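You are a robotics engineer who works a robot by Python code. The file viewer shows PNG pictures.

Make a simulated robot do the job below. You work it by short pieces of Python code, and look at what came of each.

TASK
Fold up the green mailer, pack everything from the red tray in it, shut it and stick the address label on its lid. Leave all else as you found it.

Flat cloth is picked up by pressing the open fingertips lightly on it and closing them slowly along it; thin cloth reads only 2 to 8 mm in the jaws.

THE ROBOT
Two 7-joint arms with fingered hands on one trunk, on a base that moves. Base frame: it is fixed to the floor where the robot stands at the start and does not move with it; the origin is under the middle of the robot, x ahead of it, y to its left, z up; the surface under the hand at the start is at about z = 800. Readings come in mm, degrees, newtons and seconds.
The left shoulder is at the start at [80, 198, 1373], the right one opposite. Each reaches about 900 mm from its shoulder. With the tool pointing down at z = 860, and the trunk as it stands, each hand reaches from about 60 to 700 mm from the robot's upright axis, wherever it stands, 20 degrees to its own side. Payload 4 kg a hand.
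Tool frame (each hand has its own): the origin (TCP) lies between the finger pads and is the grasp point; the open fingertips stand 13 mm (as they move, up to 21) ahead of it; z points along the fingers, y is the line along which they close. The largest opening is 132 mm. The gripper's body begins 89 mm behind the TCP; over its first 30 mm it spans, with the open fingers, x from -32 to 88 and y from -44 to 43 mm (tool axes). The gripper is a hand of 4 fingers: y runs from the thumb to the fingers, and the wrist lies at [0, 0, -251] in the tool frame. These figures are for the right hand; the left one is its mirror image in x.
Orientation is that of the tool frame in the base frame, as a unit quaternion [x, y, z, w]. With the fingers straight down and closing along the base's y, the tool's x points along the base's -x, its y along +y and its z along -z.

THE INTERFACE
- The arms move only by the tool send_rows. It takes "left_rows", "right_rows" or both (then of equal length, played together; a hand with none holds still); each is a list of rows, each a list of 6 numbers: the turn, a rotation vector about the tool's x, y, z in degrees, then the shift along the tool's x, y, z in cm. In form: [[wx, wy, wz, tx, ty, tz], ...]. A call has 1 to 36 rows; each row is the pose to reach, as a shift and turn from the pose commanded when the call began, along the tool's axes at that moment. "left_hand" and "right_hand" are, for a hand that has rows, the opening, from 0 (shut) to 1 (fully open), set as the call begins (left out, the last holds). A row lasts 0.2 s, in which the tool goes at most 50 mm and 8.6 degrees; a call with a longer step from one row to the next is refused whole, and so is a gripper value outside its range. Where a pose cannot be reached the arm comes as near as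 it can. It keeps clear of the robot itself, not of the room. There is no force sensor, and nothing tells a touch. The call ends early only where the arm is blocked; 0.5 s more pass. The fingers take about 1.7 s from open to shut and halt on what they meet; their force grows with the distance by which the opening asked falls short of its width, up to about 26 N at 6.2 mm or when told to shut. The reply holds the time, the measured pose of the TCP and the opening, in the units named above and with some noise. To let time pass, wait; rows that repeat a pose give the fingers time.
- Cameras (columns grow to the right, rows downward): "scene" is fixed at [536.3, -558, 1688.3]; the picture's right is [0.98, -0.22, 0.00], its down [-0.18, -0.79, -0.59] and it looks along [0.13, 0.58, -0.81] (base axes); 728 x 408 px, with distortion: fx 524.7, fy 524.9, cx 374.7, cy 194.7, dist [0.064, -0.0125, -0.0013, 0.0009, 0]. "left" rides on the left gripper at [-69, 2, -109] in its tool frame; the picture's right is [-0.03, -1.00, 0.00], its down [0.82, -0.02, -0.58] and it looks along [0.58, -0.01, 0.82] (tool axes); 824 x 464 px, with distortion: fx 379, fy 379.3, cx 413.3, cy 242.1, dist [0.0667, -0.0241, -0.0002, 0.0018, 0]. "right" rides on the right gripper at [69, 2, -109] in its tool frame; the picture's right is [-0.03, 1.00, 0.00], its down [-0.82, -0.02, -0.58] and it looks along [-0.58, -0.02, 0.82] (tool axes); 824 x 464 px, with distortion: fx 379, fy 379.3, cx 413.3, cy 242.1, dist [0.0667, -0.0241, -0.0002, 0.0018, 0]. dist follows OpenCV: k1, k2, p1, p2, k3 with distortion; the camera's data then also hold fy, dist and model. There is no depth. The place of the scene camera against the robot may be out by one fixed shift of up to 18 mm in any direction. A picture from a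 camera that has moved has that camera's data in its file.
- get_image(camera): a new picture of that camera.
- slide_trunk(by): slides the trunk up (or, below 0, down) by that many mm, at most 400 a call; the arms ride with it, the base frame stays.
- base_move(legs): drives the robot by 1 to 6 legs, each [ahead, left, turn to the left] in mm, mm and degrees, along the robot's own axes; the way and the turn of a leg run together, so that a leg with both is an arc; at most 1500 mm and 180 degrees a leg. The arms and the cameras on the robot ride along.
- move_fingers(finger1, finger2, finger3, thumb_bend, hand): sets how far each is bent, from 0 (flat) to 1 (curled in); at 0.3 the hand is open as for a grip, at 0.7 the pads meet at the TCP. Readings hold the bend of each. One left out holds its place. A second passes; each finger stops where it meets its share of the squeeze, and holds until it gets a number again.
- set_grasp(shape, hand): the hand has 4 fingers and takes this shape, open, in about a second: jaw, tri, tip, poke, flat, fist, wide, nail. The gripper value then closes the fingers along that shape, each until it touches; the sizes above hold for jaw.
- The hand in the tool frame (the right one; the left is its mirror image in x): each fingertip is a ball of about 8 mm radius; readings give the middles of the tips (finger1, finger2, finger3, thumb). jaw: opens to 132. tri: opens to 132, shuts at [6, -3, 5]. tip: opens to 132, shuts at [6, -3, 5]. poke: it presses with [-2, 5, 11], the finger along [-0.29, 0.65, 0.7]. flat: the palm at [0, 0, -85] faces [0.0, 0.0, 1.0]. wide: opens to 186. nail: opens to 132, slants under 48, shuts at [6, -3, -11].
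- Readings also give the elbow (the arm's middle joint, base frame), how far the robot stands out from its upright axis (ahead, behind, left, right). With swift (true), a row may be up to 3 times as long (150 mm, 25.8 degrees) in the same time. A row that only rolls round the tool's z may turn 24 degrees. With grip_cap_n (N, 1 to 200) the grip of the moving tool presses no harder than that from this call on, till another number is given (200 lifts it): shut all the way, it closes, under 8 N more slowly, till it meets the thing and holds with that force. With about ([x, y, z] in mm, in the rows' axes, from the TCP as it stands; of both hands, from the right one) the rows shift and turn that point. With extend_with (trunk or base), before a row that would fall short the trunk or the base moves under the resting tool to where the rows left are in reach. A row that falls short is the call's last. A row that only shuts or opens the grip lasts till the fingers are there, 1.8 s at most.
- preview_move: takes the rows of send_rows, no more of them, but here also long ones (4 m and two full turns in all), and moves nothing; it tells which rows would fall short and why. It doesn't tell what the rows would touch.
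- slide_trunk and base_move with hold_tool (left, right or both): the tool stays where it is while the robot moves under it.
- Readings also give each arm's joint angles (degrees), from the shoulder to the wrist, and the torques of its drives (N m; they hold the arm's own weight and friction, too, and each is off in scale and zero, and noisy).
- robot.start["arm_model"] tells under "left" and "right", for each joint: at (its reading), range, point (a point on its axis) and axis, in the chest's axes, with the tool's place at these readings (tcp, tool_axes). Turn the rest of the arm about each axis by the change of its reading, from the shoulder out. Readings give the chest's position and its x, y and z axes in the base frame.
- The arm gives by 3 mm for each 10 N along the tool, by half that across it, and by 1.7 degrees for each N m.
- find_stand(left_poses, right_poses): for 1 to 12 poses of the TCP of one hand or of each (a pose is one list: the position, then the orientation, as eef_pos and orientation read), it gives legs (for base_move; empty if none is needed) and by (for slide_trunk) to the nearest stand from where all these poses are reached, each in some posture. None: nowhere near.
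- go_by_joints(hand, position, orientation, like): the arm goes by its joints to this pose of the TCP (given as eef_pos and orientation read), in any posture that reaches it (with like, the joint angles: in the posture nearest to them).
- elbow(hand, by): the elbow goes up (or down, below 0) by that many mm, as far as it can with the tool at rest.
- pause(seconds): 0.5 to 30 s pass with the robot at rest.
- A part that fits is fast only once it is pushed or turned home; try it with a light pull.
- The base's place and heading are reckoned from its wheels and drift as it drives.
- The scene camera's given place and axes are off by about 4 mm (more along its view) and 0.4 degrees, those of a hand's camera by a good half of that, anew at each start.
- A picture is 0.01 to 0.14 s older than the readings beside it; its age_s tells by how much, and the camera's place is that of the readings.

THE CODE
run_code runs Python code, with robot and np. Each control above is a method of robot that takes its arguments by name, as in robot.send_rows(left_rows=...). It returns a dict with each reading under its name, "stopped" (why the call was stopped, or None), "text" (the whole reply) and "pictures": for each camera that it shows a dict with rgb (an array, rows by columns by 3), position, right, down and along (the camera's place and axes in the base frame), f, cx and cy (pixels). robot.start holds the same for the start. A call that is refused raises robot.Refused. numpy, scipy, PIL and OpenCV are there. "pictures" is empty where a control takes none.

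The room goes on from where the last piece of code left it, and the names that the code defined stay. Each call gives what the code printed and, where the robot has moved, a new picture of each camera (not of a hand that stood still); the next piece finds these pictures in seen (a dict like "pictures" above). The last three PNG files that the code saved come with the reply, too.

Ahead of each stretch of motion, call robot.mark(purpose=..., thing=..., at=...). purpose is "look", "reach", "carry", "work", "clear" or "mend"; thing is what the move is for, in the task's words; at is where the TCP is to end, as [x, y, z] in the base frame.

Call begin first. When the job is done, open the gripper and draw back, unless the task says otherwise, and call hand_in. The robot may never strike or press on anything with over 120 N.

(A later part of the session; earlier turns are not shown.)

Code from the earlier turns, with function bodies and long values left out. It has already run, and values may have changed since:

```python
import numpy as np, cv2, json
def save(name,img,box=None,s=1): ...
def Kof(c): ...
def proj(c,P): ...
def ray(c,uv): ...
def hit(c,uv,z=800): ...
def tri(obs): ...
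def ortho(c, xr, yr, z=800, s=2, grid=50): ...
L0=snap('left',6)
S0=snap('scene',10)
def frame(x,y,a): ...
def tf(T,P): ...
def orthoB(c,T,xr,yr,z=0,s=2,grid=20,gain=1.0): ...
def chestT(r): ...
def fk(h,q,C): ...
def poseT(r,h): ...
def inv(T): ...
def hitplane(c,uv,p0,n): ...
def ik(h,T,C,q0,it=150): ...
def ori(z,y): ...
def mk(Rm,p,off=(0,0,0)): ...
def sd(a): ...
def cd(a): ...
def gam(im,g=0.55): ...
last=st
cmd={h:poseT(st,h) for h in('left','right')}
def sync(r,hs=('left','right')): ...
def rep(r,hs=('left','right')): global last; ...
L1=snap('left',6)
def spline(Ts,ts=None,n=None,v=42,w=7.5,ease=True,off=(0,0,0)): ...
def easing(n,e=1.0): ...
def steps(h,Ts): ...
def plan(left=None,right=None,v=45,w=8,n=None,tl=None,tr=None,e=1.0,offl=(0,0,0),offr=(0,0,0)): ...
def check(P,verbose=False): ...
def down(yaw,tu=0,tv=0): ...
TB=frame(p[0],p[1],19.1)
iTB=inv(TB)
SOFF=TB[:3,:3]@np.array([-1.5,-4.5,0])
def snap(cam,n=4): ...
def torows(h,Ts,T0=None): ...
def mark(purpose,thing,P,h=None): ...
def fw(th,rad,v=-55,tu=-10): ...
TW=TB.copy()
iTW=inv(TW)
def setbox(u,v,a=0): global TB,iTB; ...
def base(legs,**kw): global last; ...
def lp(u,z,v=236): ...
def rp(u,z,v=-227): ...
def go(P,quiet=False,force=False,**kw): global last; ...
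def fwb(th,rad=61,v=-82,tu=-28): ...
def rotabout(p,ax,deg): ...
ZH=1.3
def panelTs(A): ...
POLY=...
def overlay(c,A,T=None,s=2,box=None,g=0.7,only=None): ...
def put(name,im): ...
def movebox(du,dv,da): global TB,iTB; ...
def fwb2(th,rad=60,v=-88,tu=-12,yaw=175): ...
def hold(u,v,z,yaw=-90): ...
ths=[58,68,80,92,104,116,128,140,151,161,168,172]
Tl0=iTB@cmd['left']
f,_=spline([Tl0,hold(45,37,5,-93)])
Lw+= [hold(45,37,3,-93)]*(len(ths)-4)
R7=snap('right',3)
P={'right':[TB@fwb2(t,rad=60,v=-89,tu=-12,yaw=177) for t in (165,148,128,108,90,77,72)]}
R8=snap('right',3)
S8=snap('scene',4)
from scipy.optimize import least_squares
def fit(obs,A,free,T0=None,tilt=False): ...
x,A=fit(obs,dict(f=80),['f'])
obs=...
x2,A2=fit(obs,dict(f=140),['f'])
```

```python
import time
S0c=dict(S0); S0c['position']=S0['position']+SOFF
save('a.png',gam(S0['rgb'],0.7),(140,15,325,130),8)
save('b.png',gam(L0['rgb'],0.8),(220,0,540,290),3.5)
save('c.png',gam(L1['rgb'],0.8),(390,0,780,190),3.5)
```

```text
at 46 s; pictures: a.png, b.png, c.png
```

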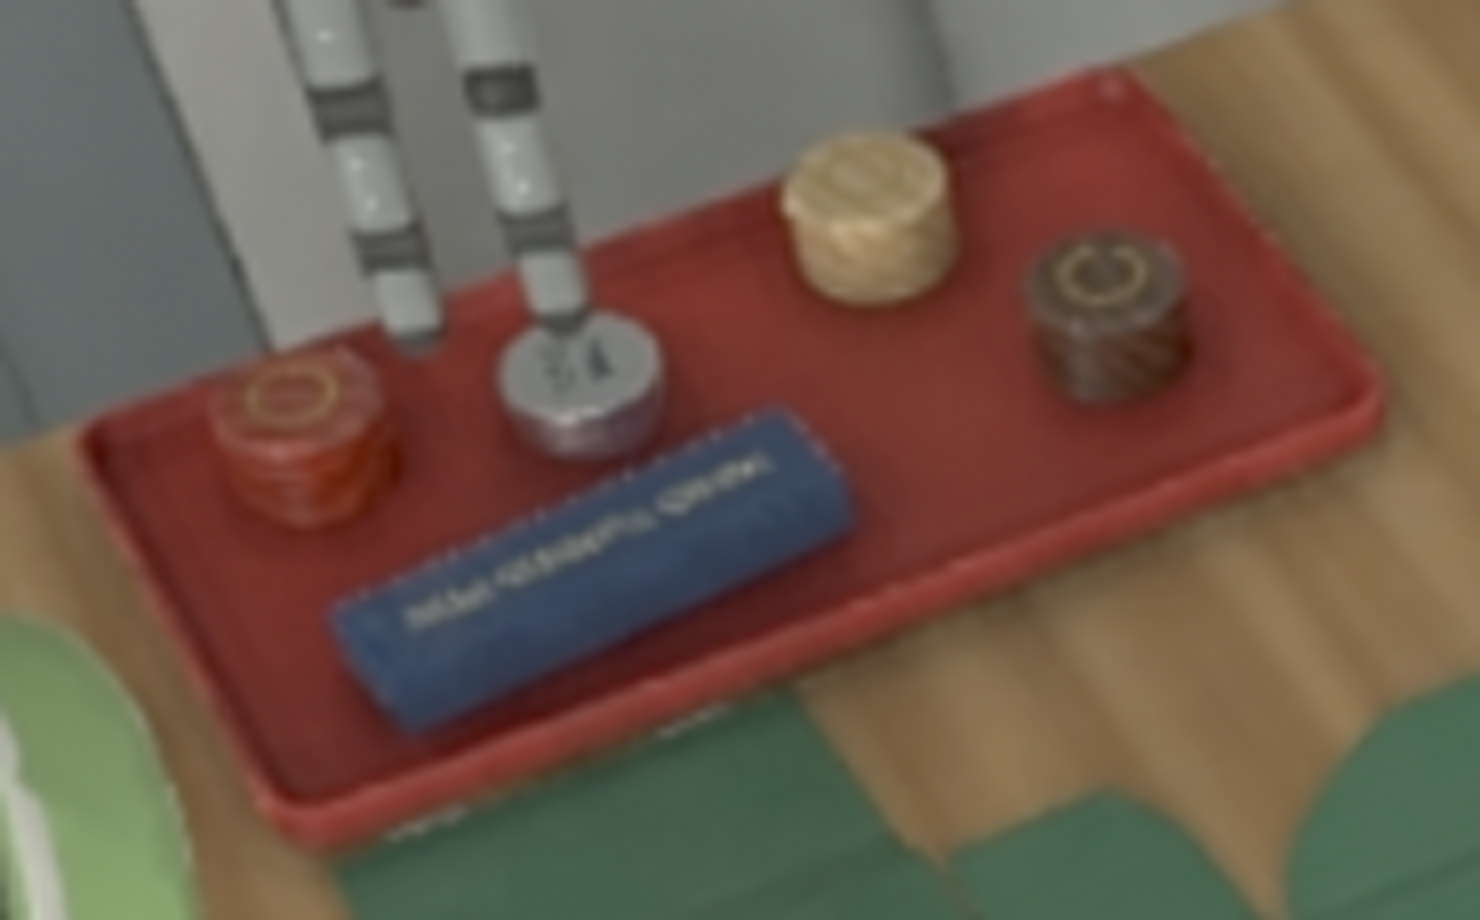

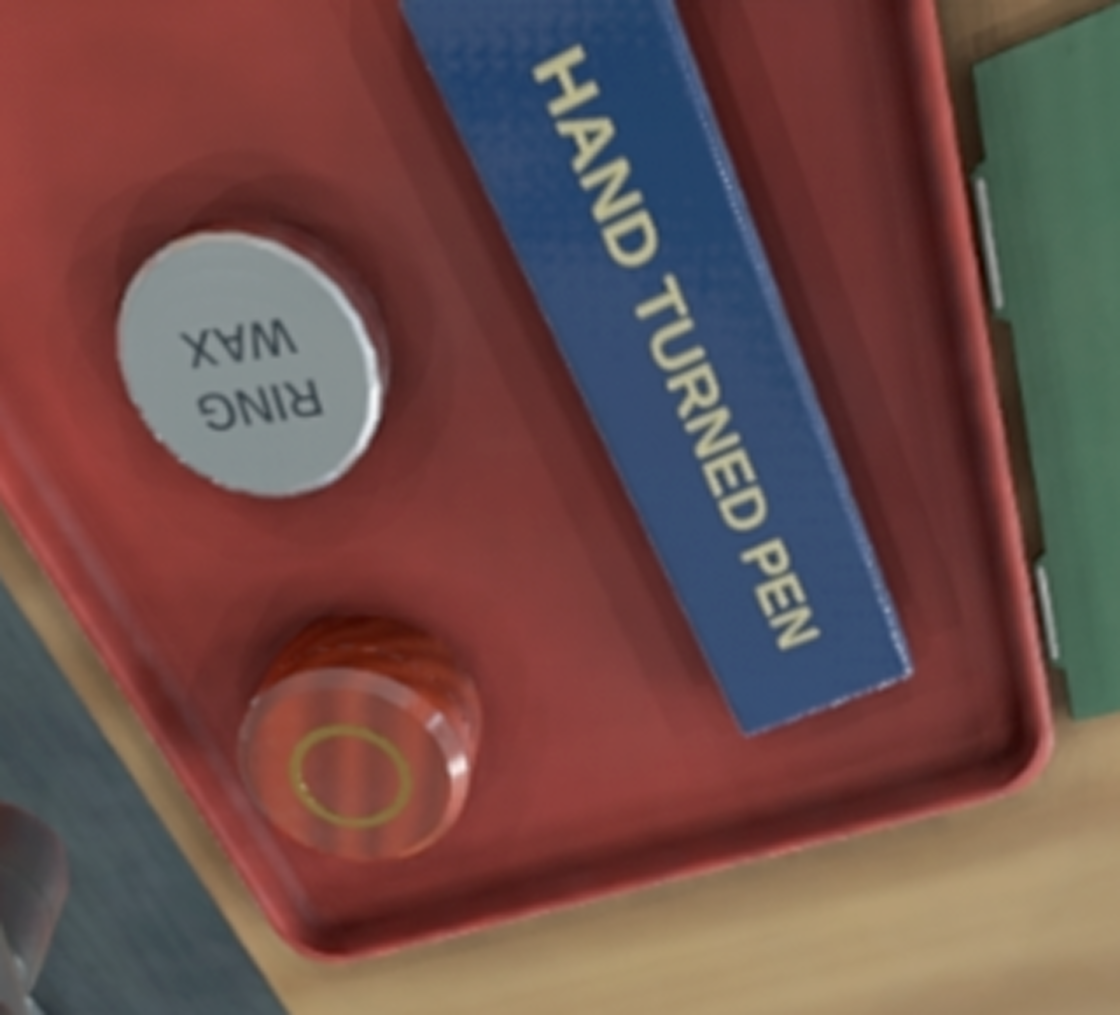

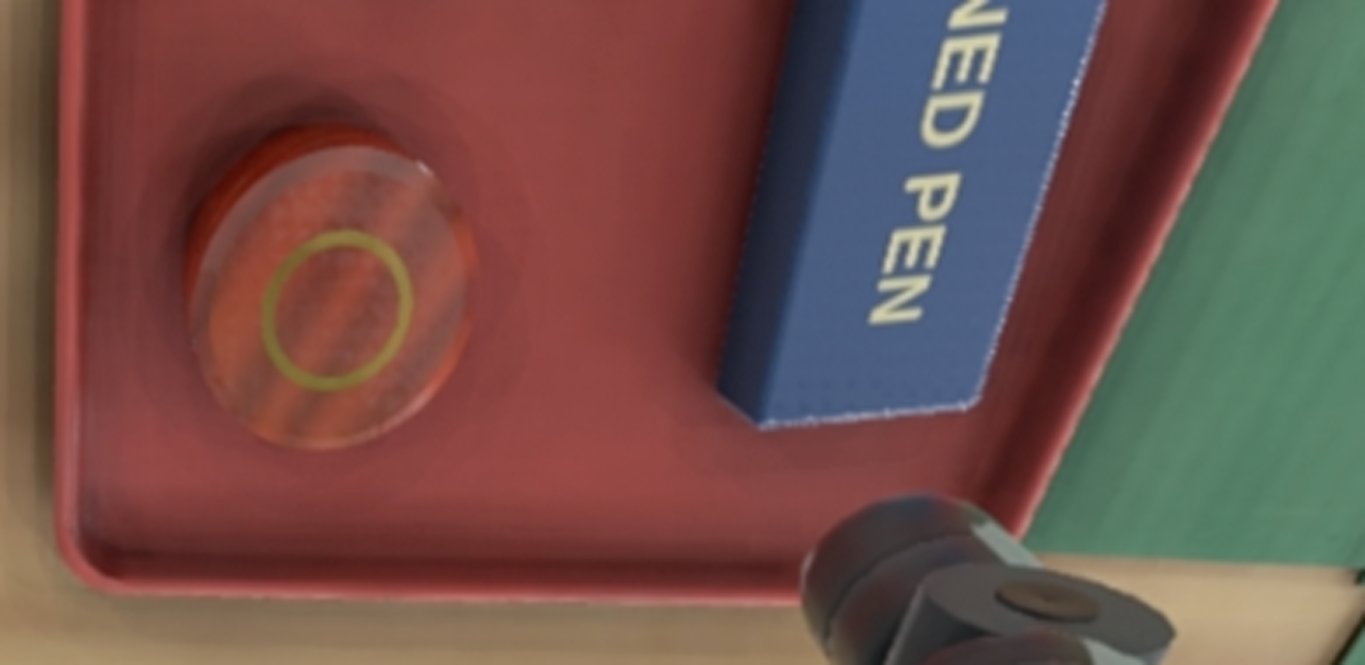

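```python
def zp(x,y,x0,y0,s): return (x0+(x+0.5)/s-0.5,y0+(y+0.5)/s-0.5)
a_=lambda x,y:(S0c,zp(x,y,140,15,8)); b_=lambda x,y:(L0,zp(x,y,220,0,3.5)); c_=lambda x,y:(L1,zp(x,y,390,0,3.5))
for n,o in {'red':[a_(292,397),b_(351,776),c_(337,311)],'tin':[a_(580,366),b_(250,366)],'penA':[a_(330,607),b_(748,737),c_(762,428)],'penB':[b_(911,675),c_(975,406)]}.items():
    p,e=tri(o); print(n,tf(iTW,p).round(1),np.round(e,1))
print('light',tf(iTW,hit(*a_(860,172),843)).round(),'brown',tf(iTW,hit(*a_(1102,272),843)).round())
print('pen far',tf(iTW,hit(*a_(780,407),828)).round(),tf(iTW,hit(*a_(845,470),828)).round())
setbox2=lambda u,v,a:(lambda D:TW@D)(np.array([[cd(a),-sd(a),0,u],[sd(a),cd(a),0,v],[0,0,1,0],[0,0,0,1.]]))
TBt=setbox2(-161,-5,0)
PN=np.array([0,0,-11.])
def wallpt(th,rad,v): return [-77-rad*cd(th),v,ZH+rad*sd(th)]
for v in (0,-30,-60):
  for lean0,lean1 in ((-14,-42),(-10,-30)):
    T0=mk(down(180,lean0,0),wallpt(76,55,v),PN)
    p=tf(rotabout([-36,0,0],[0,-1,0],28),wallpt(76,55,v)); T1=mk(down(180,lean1,0),p,PN)
    print(v,lean0,lean1,p.round(),robot.preview_move(right_rows=torows('right',[TBt@T0,TBt@T1]))['text'].split('\n')[0], ik('right',TBt@T1,chestT(last),last['right_joint angles'])[0].round())
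```

```text
red [-13.6 434.1  34.2] [1.6 1.1 2.3]
tin [ 69.7 415.5  24.7] [0.1 0.1]
penA [-35.1 349.5  26.6] [1.8 1.3 2.7]
penB [-33.7 310.4  21.9] [0.9 0.9]
light [175. 434.  43.] brown [219. 351.  43.]
pen far [114. 362.  28.] [119. 326.  28.]
0 -14 -42 [-110.    0.   23.] every row is in reach [-73. -35.  22. 107. 110.  98.  45.]
0 -10 -30 [-110.    0.   23.] every row is in reach [-63. -35.  27. 108. 121. 103.  30.]
-30 -14 -42 [-110.  -30.   23.] every row is in reach [-70. -40.  20. 111. 112.  94.  45.]
-30 -10 -30 [-110.  -30.   23.] every row is in reach [-59. -39.  25. 112. 124.  99.  28.]
-60 -14 -42 [-110.  -60.   23.] every row is in reach [-66. -44.  19. 115. 115.  89.  46.]
-60 -10 -30 [-110.  -60.   23.] every row is in reach [-53. -43.  24. 116. 128.  94.  26.]
at 46 s; pictures: scene
```

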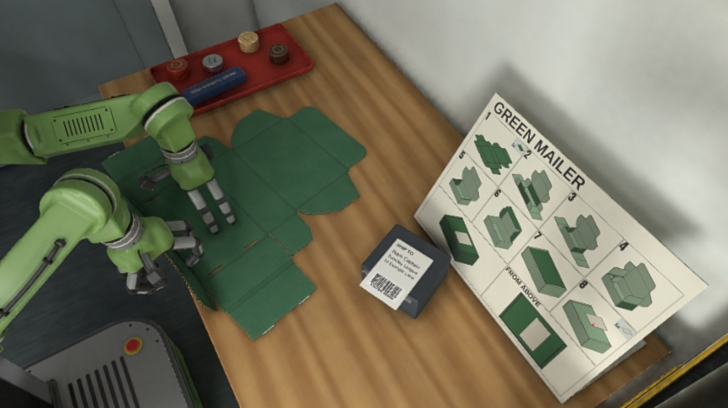

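```python
def toB(T,F): return iTB@F@T
Lw=[mk(down(-95),[35,50,45]),toB(mk(down(-90),[130,170,110]),TBt),toB(mk(down(-90),[232,312,75]),TBt)]
Rw=[iTB@cmd['right'],mk(down(178,-13,0),wallpt(74,55,-60),PN),mk(down(180,-14,0),wallpt(74,55,-5),PN)]
P=plan(left=Lw,right=Rw,tl=[1.5,4,4],tr=[2.5,3,4],n=11)
check(P)
mark('clear','green mailer',P,'left')
r=robot.set_grasp(shape='wide',hand='left'); last=r; print(r['left_fingertips'],r['left_bend'])
mark('reach','green mailer, front wall',P)
r=go(P)
mark('carry','green mailer',P)
r=robot.send_rows(right_rows=[[0]*6],right_hand=0.0); rep(r,('right',))
Tg=iTB@cmd['right']
P=plan(right=[toB(Tg,TBt)],n=5)
mark('carry','green mailer',P)
r=go(P)
TB=TBt.copy(); iTB=inv(TB)
R9=snap('right',3); S9=snap('scene',4); L9=snap('left',3)
put('b.png',overlay(R9,dict(f=76),only=('base','f','efr','or')))
put('a.png',overlay(L9,dict(f=76)))
put('c.png',overlay(S9,dict(f=76),s=4,box=(60,60,400,380)))
```

```text
left 11 rows; ik worst 0.2 end q [ 11.  38.  29.  23. 144. 110.  43.]
right 11 rows; ik worst 0.2 end q [-36. -30.  39. 101. 134. 119. -18.]
every row is in reach
left fingertips at the last pose, as now bent (base frame): [[414.0, 362.0, 871.0], [447.0, 374.0, 870.0], [398.0, 514.0, 872.0], [363.0, 502.0, 872.0]]
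right fingertips at the last pose, as now bent (base frame): [[237.0, 0.0, 847.0], [218.0, 31.0, 847.0], [264.0, 59.0, 861.0], [283.0, 29.0, 861.0]]
[[-17.9, 102.2, -12.6], [17.5, 102.3, -12.6], [17.7, -101.1, -11.8], [-19.3, -101.2, -14.7]] [0.02, 0.02, 0.03, 0.0]
t 50.5 stopped None chest [-92.1, -64.8, 1325.9]
left box [255.6 258.4  74.7] err [-2.2 -1.8 -0.3] [ 0.1 -0.   0.4] w 184.8 q [ 11  34  32  26 143 112  42] tq [-0.83, 19.82, 13.78, 6.57, 0.11, -0.18, 0.33]
   tips [[216.3, 162.4, 87.1], [251.2, 155.2, 87.7], [295.1, 354.6, 86.1], [258.5, 360.2, 88.5]]
right box [-91.1  -5.4  42.2] err [-1.6 -0.4 -1.3] [ 0.1  0.2 -0.1] w 39.6 q [-36 -31  39 101 134 119 -18] tq [0.17, 3.54, 9.38, 5.71, -0.17, -0.17, 0.02]
   tips [[-121.0, -23.4, 46.9], [-121.1, 13.0, 46.0], [-66.7, 12.8, 60.0], [-66.4, -23.7, 59.5]]
t 53.2 stopped None chest [-91.8, -64.5, 1325.9]
right box [-91.2  -5.1  42.5] err [-1.7 -0.1 -1. ] [-0.   0.2 -0.3] w 0.1 q [-36 -31  39 102 134 119 -18] tq [-0.42, 2.99, 9.79, 6.19, -0.25, -0.06, 0.04]
   tips [[-100.0, -23.6, 52.3], [-99.6, 13.2, 51.7], [-86.5, 12.6, 55.1], [-86.7, -23.5, 55.4]]
t 54.6 stopped None chest [-92.0, -64.6, 1325.9]
right box [-125.6   23.7   42.3] err [-0.2  2.3 -1.2] [-0.1 -0.4  0. ] w 0.1 q [-48 -33  38 104 126 124   2] tq [0.65, 2.84, 9.23, 5.77, -0.25, -0.11, 0.04]
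   tips [[-138.2, 7.5, 52.0], [-130.0, 43.4, 51.4], [-117.3, 40.0, 54.9], [-125.3, 4.8, 55.2]]
at 55 s; pictures: scene, right, left, b.png, a.png, c.png
```

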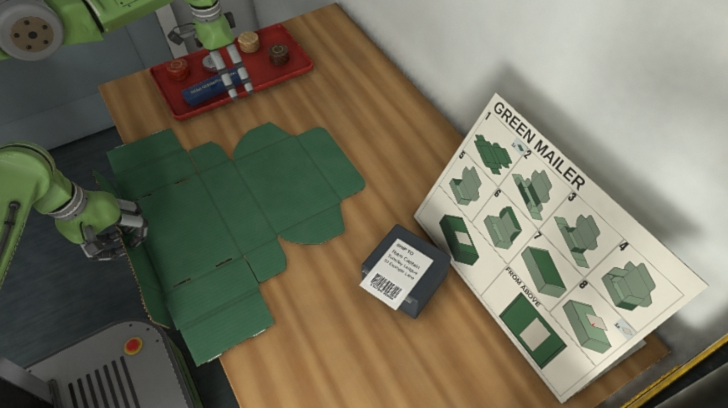

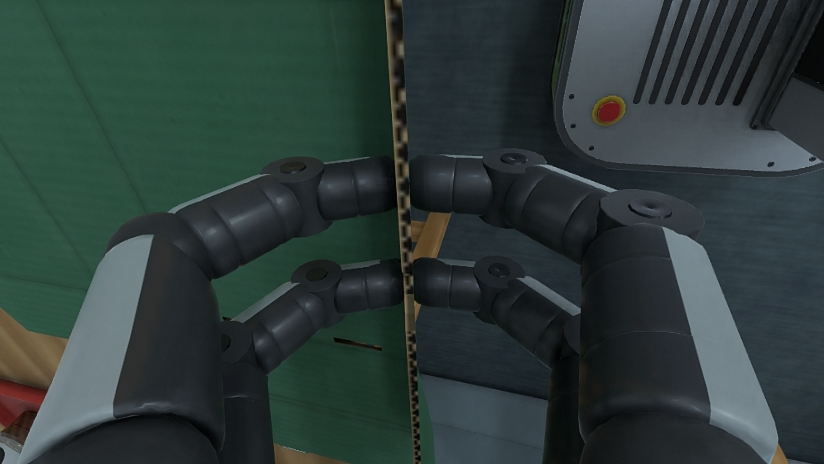

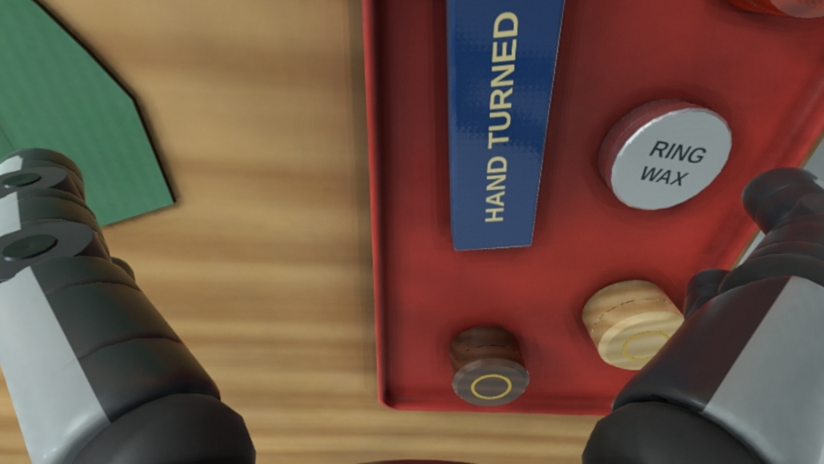

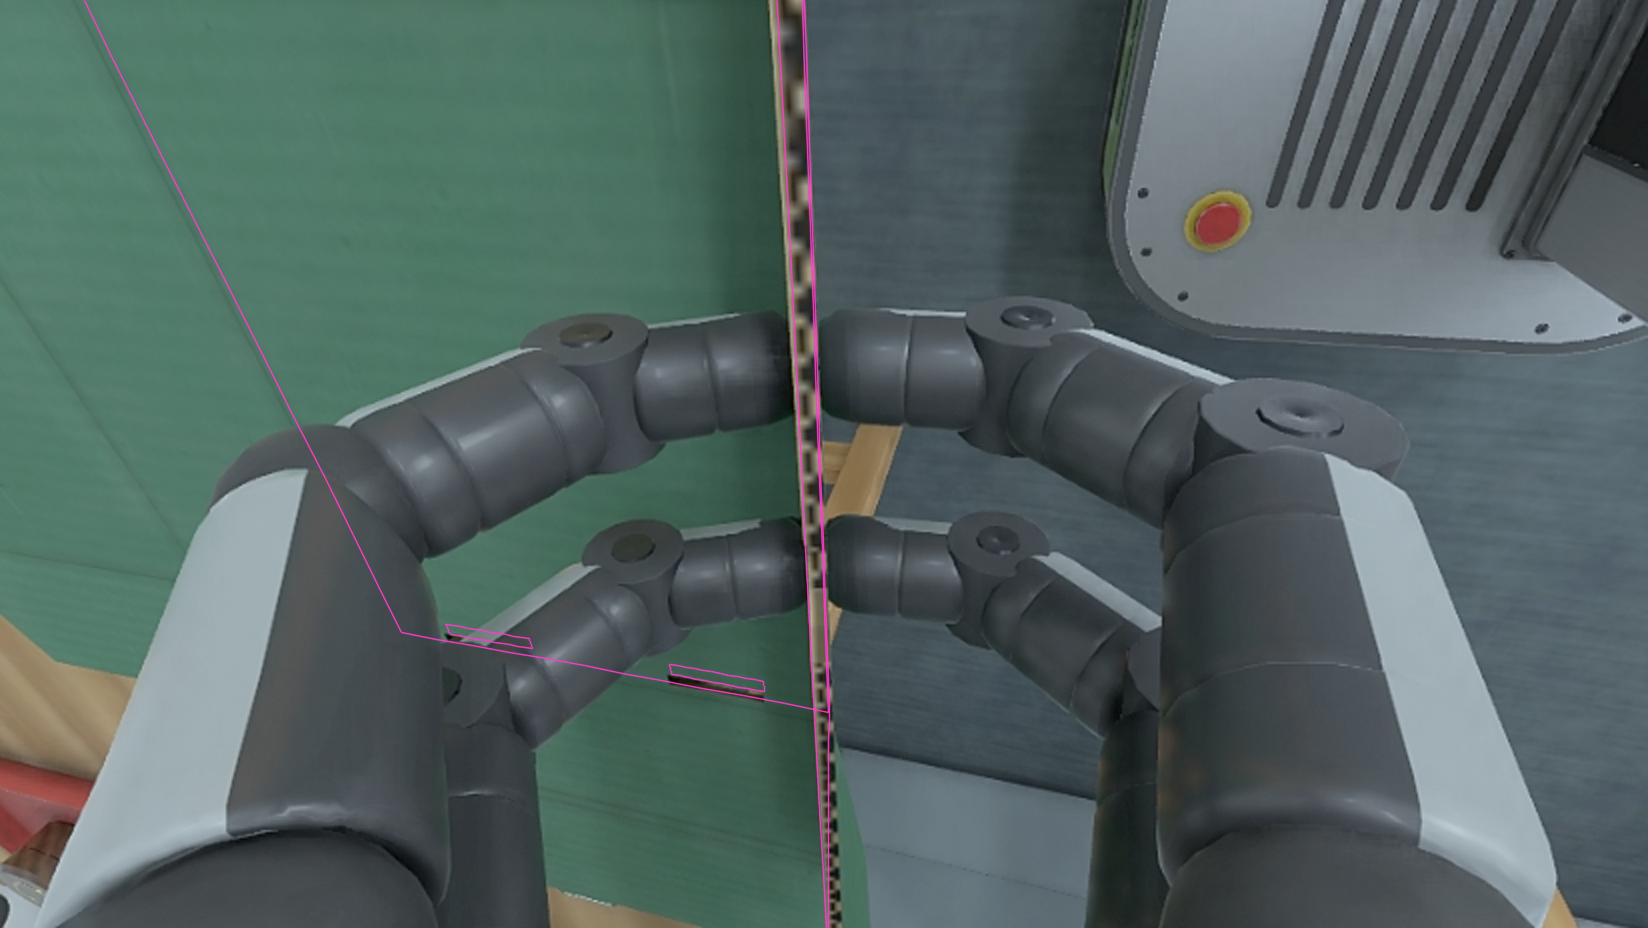

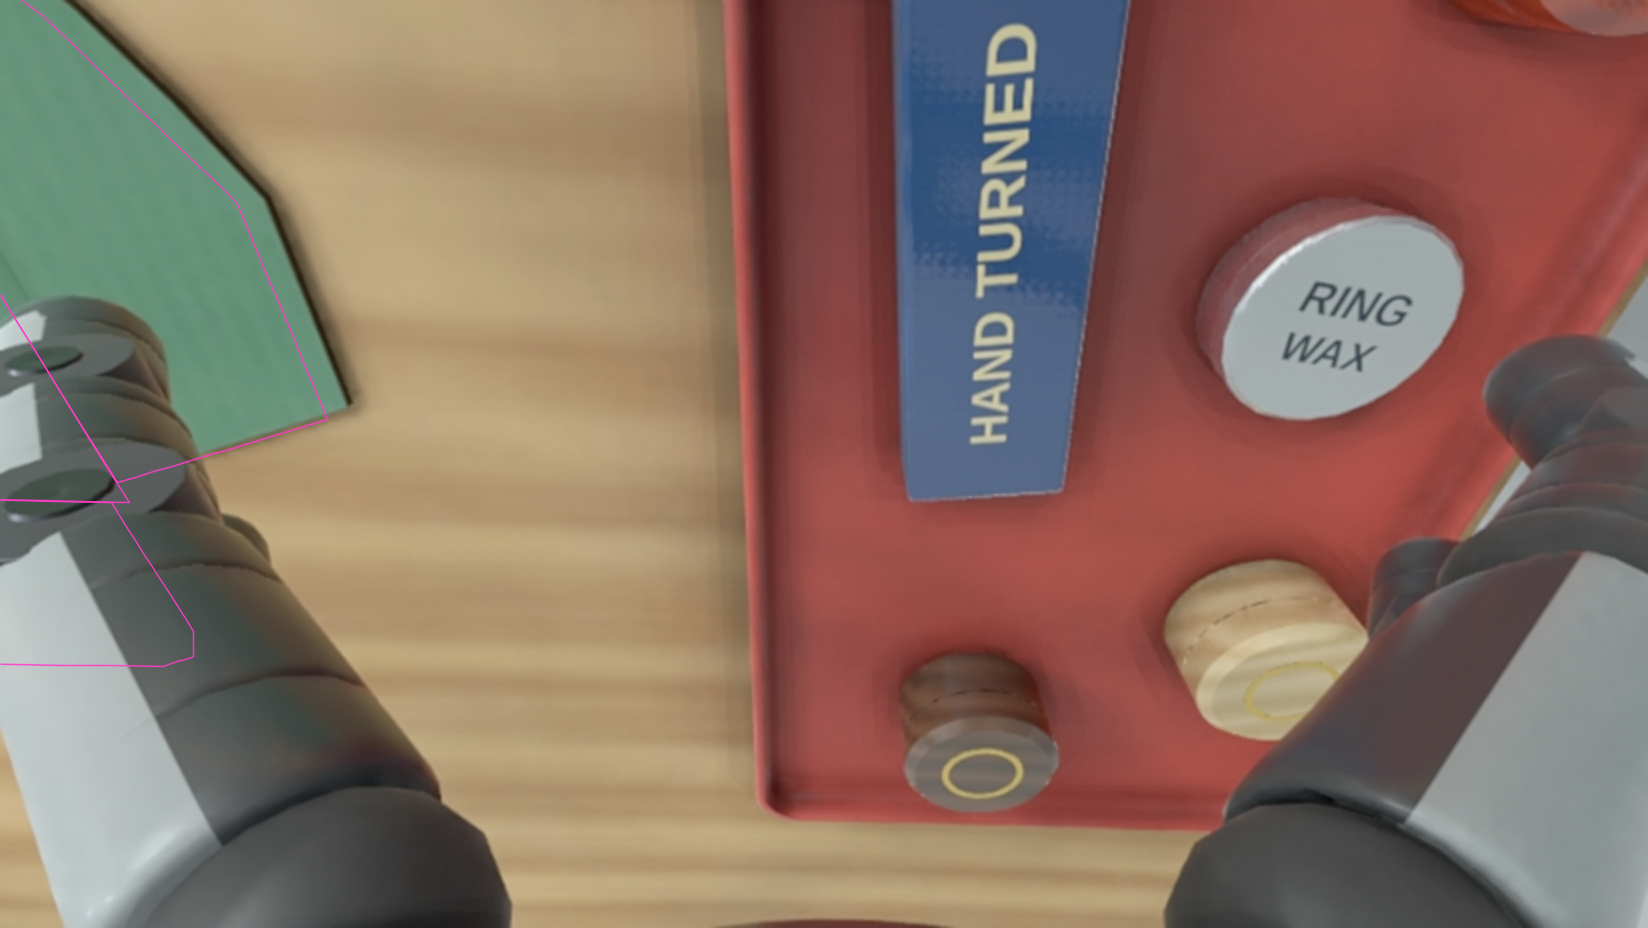

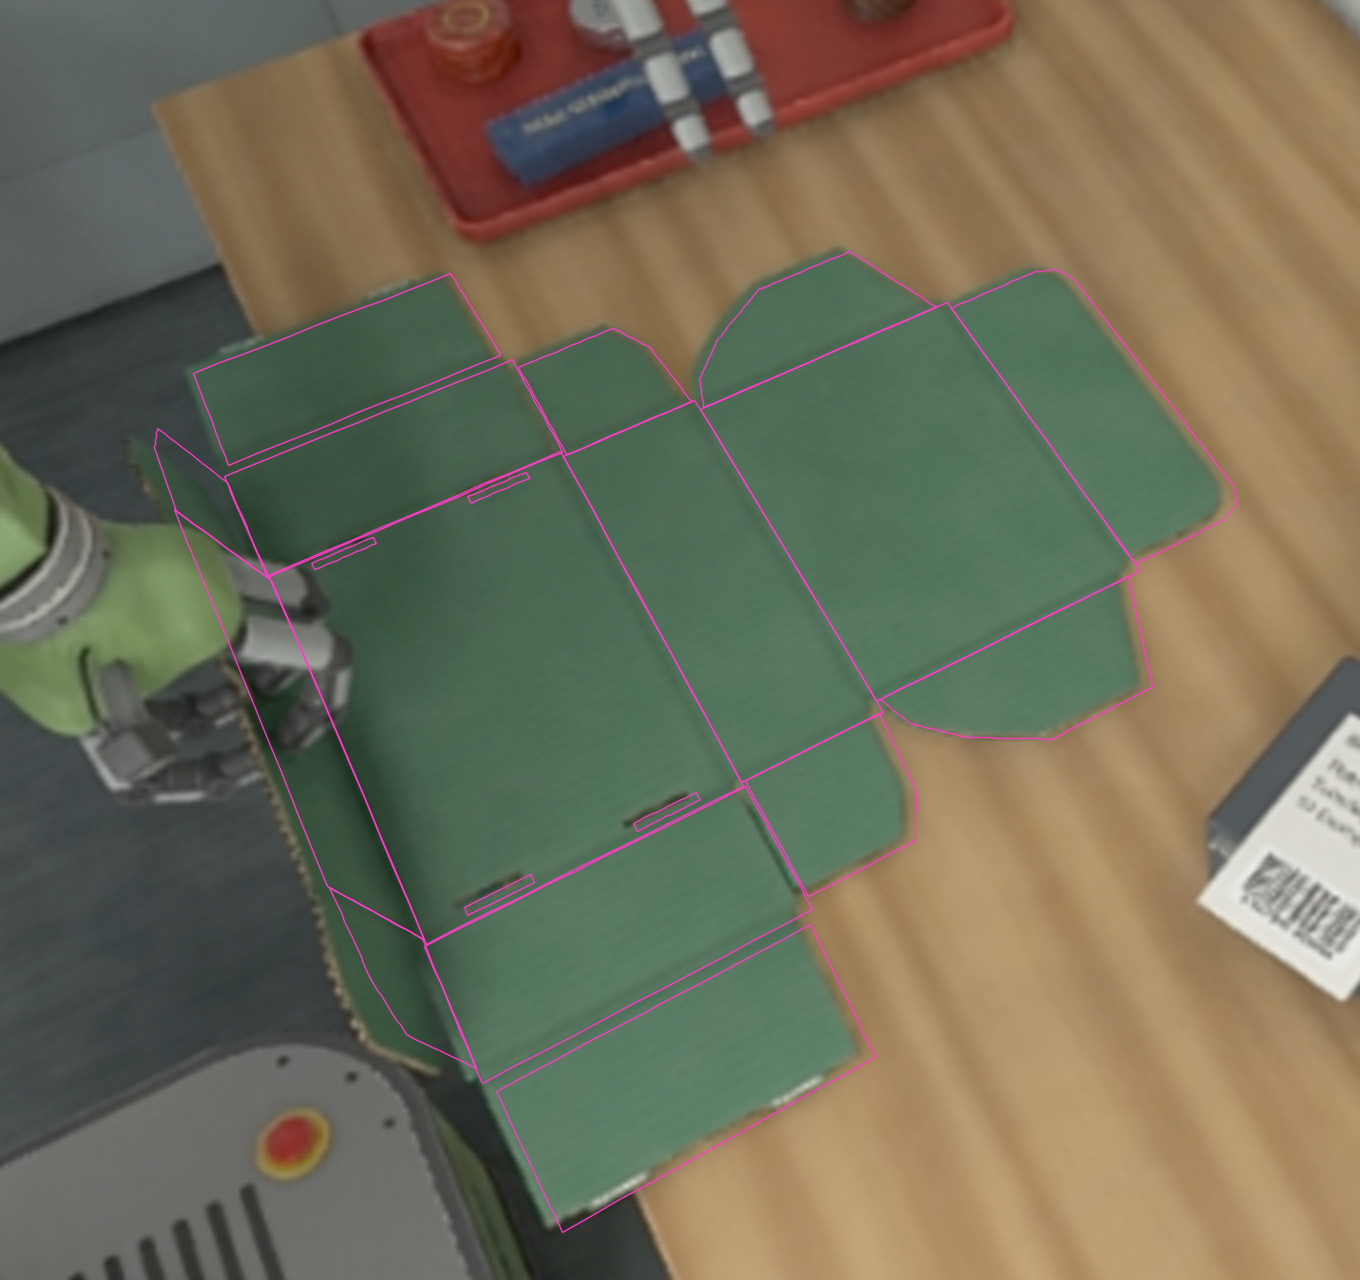

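```python
Tl=poseT(robot.start,'left'); 
Tl=cmd['left'].copy(); Tl=poseT(last,'left')
for uv,x in (((22,180),-27),((30,247),-28)):
    print(uv,tf(inv(Tl),hitplane(L9,uv,tf(Tl,[x,0,0]),Tl[:3,0])).round(1))
Tr=poseT(last,'right')
for uv,x in (((513,158),27),((650,209),28),((292,167),27)):
    print(uv,tf(inv(Tr),hitplane(R9,uv,tf(Tr,[x,0,0]),Tr[:3,0])).round(1))
l9=lambda x,y:(L9,(x/2-0.25,y/2-0.25))
for n,o in {'tin':[a_(580,366),b_(250,366),l9(1344,318)],'brown':[a_(1102,272),l9(982,773)],'light':[a_(860,172),l9(1294,690)],'penC':[a_(780,407),l9(1062,490)]}.items():
    p,e=tri(o); print(n,tf(iTW,p).round(1),np.round(e,1))
print(tf(iTW,hit(*l9(910,499),826)).round(1),tf(iTW,hit(*l9(1062,490),826)).round(1))
print('flap corners',tf(iTB,hit(*l9(347,404),802.5)).round(1),tf(iTB,hit(*l9(264,196),802.5)).round(1))
```

```text
(22, 180) [-27.   90.9 -27.2]
(30, 247) [-28.   67.6 -54.1]
(513, 158) [27.  28.7 -8.8]
(650, 209) [ 28.   50.3 -40.2]
(292, 167) [ 27.  -33.5 -11.3]
tin [ 68.4 418.7  21.3] [2.  2.  2.9]
brown [222.5 361.6  33. ] [1. 1.]
light [179.  448.   31.4] [0.8 0.8]
penC [114.6 368.3  22.4] [0.7 0.7]
[115.2 328.   26. ] [111.2 366.4  26. ]
flap corners [266.3 182.7   2.5] [213.1 182.5   2.5]
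at 55 s; pictures: none, as the robot has not moved
```

```python
from scipy.optimize import minimize
FING={'wide':[(35,-95),(67.6,-54),(91,-27),(102,-13)],'open':[(35,-95),(60.5,-48),(73.3,-13),(74,5)],'j92':[(35,-95),(63,-49),(61,-14),(55,5.5)],
      'n40':[(35,-95),(66.5,-50),(51,-18),(28,-11)],'n0':[(35,-95),(50,-42),(30,-14),(7,-11)],'j0':[(35,-95),(46,-43),(24,-12),(8,5)]}
def chain(sh):
    return np.array(FING[sh] if isinstance(sh,str) else sh,float)
def handS(h,sh,sh2=None,body=True):
    S=[];sg=1 if h=='right' else -1
    for s,c in((1,chain(sh)),(-1,chain(sh2 if sh2 is not None else sh))):
        for x in(18,-18):
            for (a,b,r0,r1,n) in((0,1,12,11,6),(1,2,11,9.5,6),(2,3,9.5,8,5)):
                for t in np.linspace(0,1,n)[1:]:
                    p=c[a]*(1-t)+c[b]*t; S.append([x,s*p[0],p[1],r0*(1-t)+r1*t])
    if body:
        for z in(-103,-120,-140):
            for x in(-17,0,17):
                for y in(-27,0,27): S.append([x,y,z,17])
        for z,rr in((-160,42),(-180,45),(-205,50),(-230,55),(-255,55)): S.append([0,0,z,rr])
        for x,z,rr in((45,-128,10),(60,-125,10),(74,-115,17)): S.append([sg*x,0,z,rr])
    return np.array(S,float)
def place(S,T): return np.c_[tf(T,S[:,:3]),S[:,3]]
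def forearm(h,T,q0=None):
    q,e,ea=ik(h,TB@T,chestT(last),last[h+'_joint angles'] if q0 is None else q0); F,p,a=fk(h,q,chestT(last))
    w=tf(iTB,p[5]); el=tf(iTB,p[4]); return np.array([list(w*(1-t)+el*t)+[48] for t in np.linspace(0,1,9)]),q,max(e,ea)
PG={k:np.array(p,float) for k,p in POLY.items()}
for s,n in((1,'l'),(-1,'r')): PG['r'+n]=np.array([(u,v*s) for u,v in[(-74,197),(74,197),(74,203.5),(-74,203.5)]],float)
def area(p): return 0.5*np.sum(p[:,0]*np.roll(p[:,1],-1)-p[:,1]*np.roll(p[:,0],-1))
for k in PG:
    if area(PG[k])<0: PG[k]=PG[k][::-1]
def pdist(k,T,P):
    q=(P-T[:3,3])@T[:3,:3]; a=PG[k]; e=np.roll(a,-1,0)-a
    d=q[:,None,:2]-a[None]; t=np.clip((d*e).sum(-1)/(e*e).sum(-1),0,1)
    dd=np.linalg.norm(d-t[...,None]*e,axis=-1).min(1); ins=((e[:,0]*d[...,1]-e[:,1]*d[...,0])>=0).all(1)
    return np.hypot(np.where(ins,0,dd),q[:,2]-ZH)-1.3
LEN=dict(f=235,b=235,lid=220,tuck=210,dl=140,dr=140,efl=70,efr=70,ebl=70,ebr=70,ol=155,orr=155,il=74*0.5*2,ir=74*0.5*2)
KP=0.85*1e3*np.pi/180/1e3   # N mm per deg per mm of crease -> 0.85 N mm/rad/mm
def restf(m,law): return max(0,law[0]*m-law[1])
def cE(k,th,mx,law):
    sc=0.5 if k in('il','ir') else 1; th=th*sc; mx=mx*sc
    r0=restf(mx,law); K=0.85*(148 if sc<1 else LEN[k])*(np.pi/180)**2*(2 if sc<1 else 1)
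    E=0.5*(th-r0)**2; y=max(mx,law[1]/law[0])
    if th>y: E-=0.5*law[0]*(th-y)**2
    return K*E
WT={k:abs(area(p))*0.45e-6*9.81 for k,p in PG.items()}; CG={k:np.r_[p.mean(0),ZH] for k,p in PG.items()}
def solve(A,MX,free,S,pans,law,extra=None,Tb=np.eye(4)):
    def E(x):
        AA={**A,**dict(zip(free,x))}; PT=panelTs(AA); e=sum(cE(k,AA[k],MX.get(k,0),law) for k in free)
        for k in pans:
            T=Tb@PT[k]; e+=WT[k]*tf(T,CG[k])[2]
            if len(S): pen=np.maximum(0,S[:,3]-pdist(k,T,S[:,:3])); e+=2.0*(pen**2).sum()
            zz=tf(T,np.c_[PG[k],np.full(len(PG[k]),ZH)])[:,2]; e+=1.0*(np.maximum(0,-zz)**2).sum()
        if extra: e+=extra(PT)
        return e
    x0=np.array([A.get(k,0.) for k in free],float)
    for _ in range(12):
        s=minimize(E,x0,method='L-BFGS-B',bounds=[(v-3,v+3) for v in x0],options=dict(maxiter=25,eps=1e-3))
        done=np.abs(s.x-x0).max()<2.9; x0=s.x
        if done: break
    A=dict(A); A.update(zip(free,x0)); MX=dict(MX)
    for k in free: MX[k]=max(MX.get(k,0),A[k])
    return A,MX
def touching(A,S,pans,Tb=np.eye(4)):
    PT=panelTs(A); o=[]
    for k in pans:
        pen=S[:,3]-pdist(k,Tb@PT[k],S[:,:3]); i=pen.argmax()
        if pen[i]>0.01: o.append(f'{k}:{i}({4*np.maximum(pen,0).sum():.1f}N)')
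    return ' '.join(o)
WTIP=np.array([0,102,-13.])
def sh(th,rad,v,yaw,tv,tu=0): return mk(down(yaw,tu,tv),[77+rad*cd(th)+10*sd(th),v,ZH+rad*sd(th)-10*cd(th)],WTIP)
def simpath(h,keys,shape,A,MX,free,pans,law,n=40,other=None,every=3,off=WTIP,extra=None):
    f,N=spline(keys,off=off,v=20,w=8); q=None; S0_=handS(h,shape)
    for i,s in enumerate(np.linspace(0,1,n+1)):
        T=f(s); fa,q,e=forearm(h,T,q); S=np.vstack([place(S0_,T),fa]+([other] if other is not None else []))
        A,MX=solve(A,MX,free,S,pans,law,extra)
        if i%every==0 or i==n: print(i,tf(T,off).round(),{k:int(round(A[k])) for k in free},touching(A,S,pans),'ikerr %.0f'%e,'zmin %.0f'%(S[:,2]-S[:,3]).min())
    print('rest',{k:round(restf(MX[k],law)) for k in free})
    return A,MX
Sright=place(handS('right','j92'),mk(down(180,-20,0),[-12,10,10],(0,-55,5.5)))
keys=[sh(22,165,150,-90,0),sh(38,160,135,-100,2),sh(55,140,118,-115,6),sh(70,105,100,-135,10),sh(85,68,88,-150,14),sh(105,58,85,-155,16),sh(138,58,85,-155,16)]
t0=time.time()
for law in((0.69,25),(0.5,0)):
    simpath('left',keys,'wide',dict(f=74,b=30,lid=0,dl=0,ebl=0),{},['b','lid','dl','ebl'],['b','lid','dl','dr','ebl','tuck'],law,n=60,other=Sright,every=4)
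print(time.time()-t0)
```

```text
0 [234. 150.  54.] {'b': 18, 'lid': 11, 'dl': 25, 'ebl': -1} dl:20(0.8N) ikerr 0 zmin -36
4 [227. 145.  70.] {'b': 21, 'lid': 14, 'dl': 31, 'ebl': -1} dl:19(1.1N) ikerr 0 zmin -36
8 [218. 140.  83.] {'b': 26, 'lid': 18, 'dl': 29, 'ebl': -1} dl:19(1.0N) ikerr 0 zmin -36
12 [208. 134.  93.] {'b': 29, 'lid': 21, 'dl': 28, 'ebl': -1} dl:18(0.9N) ikerr 0 zmin -36
16 [195. 129. 101.] {'b': 35, 'lid': 22, 'dl': 24, 'ebl': -1} dl:23(1.1N) ikerr 0 zmin -36
20 [180. 123. 108.] {'b': 43, 'lid': 23, 'dl': 16, 'ebl': -1} dl:23(1.2N) ikerr 0 zmin -36
24 [165. 118. 110.] {'b': 51, 'lid': 20, 'dl': 9, 'ebl': -1} dl:27(1.4N) ikerr 0 zmin -36
28 [150. 112. 108.] {'b': 58, 'lid': 18, 'dl': 7, 'ebl': 0} dl:27(1.5N) ikerr 0 zmin -36
32 [136. 106. 103.] {'b': 65, 'lid': 15, 'dl': 5, 'ebl': 0} dl:27(1.6N) ikerr 0 zmin -36
36 [122. 100.  97.] {'b': 73, 'lid': 12, 'dl': 2, 'ebl': 0} lid:27(0.3N) dl:27(1.5N) ikerr 0 zmin -36
40 [111.  95.  87.] {'b': 80, 'lid': 6, 'dl': 0, 'ebl': 0} lid:27(1.3N) dl:27(0.8N) ikerr 0 zmin -36
44 [100.  90.  74.] {'b': 86, 'lid': -1, 'dl': 0, 'ebl': 0} b:27(2.6N) ikerr 0 zmin -36
48 [87. 87. 65.] {'b': 97, 'lid': 1, 'dl': 0, 'ebl': 0} b:27(3.1N) ikerr 0 zmin -36
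52 [71. 85. 60.] {'b': 113, 'lid': 4, 'dl': 0, 'ebl': 0} b:27(3.4N) ikerr 0 zmin -36
56 [56. 85. 54.] {'b': 129, 'lid': -5, 'dl': 0, 'ebl': 0} b:27(4.3N) tuck:186(0.1N) ikerr 0 zmin -36
60 [41. 85. 48.] {'b': 144, 'lid': -24, 'dl': 0, 'ebl': 1} b:27(5.5N) tuck:186(0.4N) ikerr 0 zmin -36
rest {'b': 74, 'lid': 0, 'dl': 0, 'ebl': 0}
0 [234. 150.  54.] {'b': 21, 'lid': 15, 'dl': 16, 'ebl': -1} dl:19(0.7N) ikerr 0 zmin -36
4 [227. 145.  70.] {'b': 18, 'lid': 12, 'dl': 38, 'ebl': -1} dl:21(0.7N) ikerr 0 zmin -36
8 [218. 140.  83.] {'b': 21, 'lid': 15, 'dl': 42, 'ebl': -1} dl:21(0.7N) ikerr 0 zmin -36
12 [208. 134.  93.] {'b': 27, 'lid': 18, 'dl': 36, 'ebl': -1} dl:23(0.6N) ikerr 0 zmin -36
16 [195. 129. 101.] {'b': 33, 'lid': 21, 'dl': 32, 'ebl': -1} dl:23(0.7N) ikerr 0 zmin -36
20 [180. 123. 108.] {'b': 41, 'lid': 23, 'dl': 28, 'ebl': -1} dl:27(0.9N) ikerr 0 zmin -36
24 [165. 118. 110.] {'b': 47, 'lid': 25, 'dl': 27, 'ebl': -1} dl:27(1.0N) ikerr 0 zmin -36
28 [150. 112. 108.] {'b': 54, 'lid': 25, 'dl': 25, 'ebl': 0} dl:27(1.1N) ikerr 0 zmin -36
32 [136. 106. 103.] {'b': 62, 'lid': 25, 'dl': 23, 'ebl': 0} dl:27(1.3N) ikerr 0 zmin -36
36 [122. 100.  97.] {'b': 70, 'lid': 23, 'dl': 21, 'ebl': 0} lid:27(0.7N) dl:27(0.7N) ikerr 0 zmin -36
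40 [111.  95.  87.] {'b': 79, 'lid': 18, 'dl': 21, 'ebl': 0} lid:27(1.1N) dl:27(0.6N) ikerr 0 zmin -36
44 [100.  90.  74.] {'b': 86, 'lid': 14, 'dl': 21, 'ebl': 0} b:27(2.1N) ikerr 0 zmin -36
48 [87. 87. 65.] {'b': 97, 'lid': 16, 'dl': 21, 'ebl': 0} b:27(2.6N) ikerr 0 zmin -36
52 [71. 85. 60.] {'b': 113, 'lid': 18, 'dl': 21, 'ebl': 1} b:27(3.1N) ikerr 0 zmin -36
56 [56. 85. 54.] {'b': 129, 'lid': -4, 'dl': 21, 'ebl': 1} b:27(5.3N) tuck:186(0.3N) ikerr 0 zmin -36
60 [41. 85. 48.] {'b': 144, 'lid': -24, 'dl': 21, 'ebl': 1} b:27(6.5N) tuck:186(0.6N) ikerr 0 zmin -36
rest {'b': 72, 'lid': 13, 'dl': 21, 'ebl': 1}
75.42744755744934
at 55 s; pictures: none, as the robot has not moved
```

```python
movebox(-3,3,0.3)
UE=-33.
TH=np.array([0,-55,5.5])
def thumb(al,x,lean=-12,v=8,press=0):
    p=tf(rotabout([UE,0,0],[0,-1,0],al),[UE-x,v,10.8-press]); return mk(down(180,lean,0),p,TH)
def shv(u,v,z,yaw=-90,tv=0): return mk(down(yaw,0,tv),[u,v,z],WTIP)
Pa=plan(right=[mk(down(180,-12,0),[-56,4,52],TH),mk(down(180,-12,0),[-60,8,22],TH),thumb(0,28)],tr=[3,2.5,1.5],n=7,e=0.5)
Rw=Pa['right']+[TB@thumb(a,28) for a in (6,14,22,29,34,35)]
Pl=plan(left=[shv(215,212,60),shv(205,208,44)],n=len(Rw))
P={'left':Pl['left'],'right':Rw}
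mark('work','green mailer, back wall',P)
r=go(P,right_hand=0.72)
R9=snap('right',3); S9=snap('scene',4); L9=snap('left',3)
Tt=TB@rotabout([UE,0,0],[0,-1,0],35); A=dict(f=74,b=-14,lid=-8)
put('a.png',overlay(L9,A,Tt))
put('c.png',overlay(S9,A,Tt,s=4,box=(60,60,400,380)))
```

```text
box in table frame [-164.   -2.] 0.3
t 58.4 stopped None chest [-92.6, -64.7, 1325.9]
left box [201.4 308.6  31.9] err [-3.6 -1.4  0.9] [ 0.1 -0.   0.5] w 184.8 q [ 12  24  35  31 144 110  43] tq [-0.27, 17.52, 14.11, 7.34, -0.05, 0.05, 0.25]
   tips [[184.4, 206.2, 44.3], [220.0, 206.9, 44.9], [218.6, 411.1, 43.3], [181.6, 408.5, 45.7]]
right box [-119.     8.3  -11.6] err [-1.9  0.3  1.7] [ 0.  -0.2  0.3] w 95.2 q [-53 -30  30 101 132 114  14] tq [0.34, 1.58, 7.22, 4.89, -0.3, 0.07, 0.06]
   tips [[-171.5, -10.7, -27.7], [-171.5, 25.5, -28.3], [-63.4, 27.4, -5.1], [-63.8, -8.9, -4.0]]
at 58 s; pictures: scene, right, left, a.png, c.png
```

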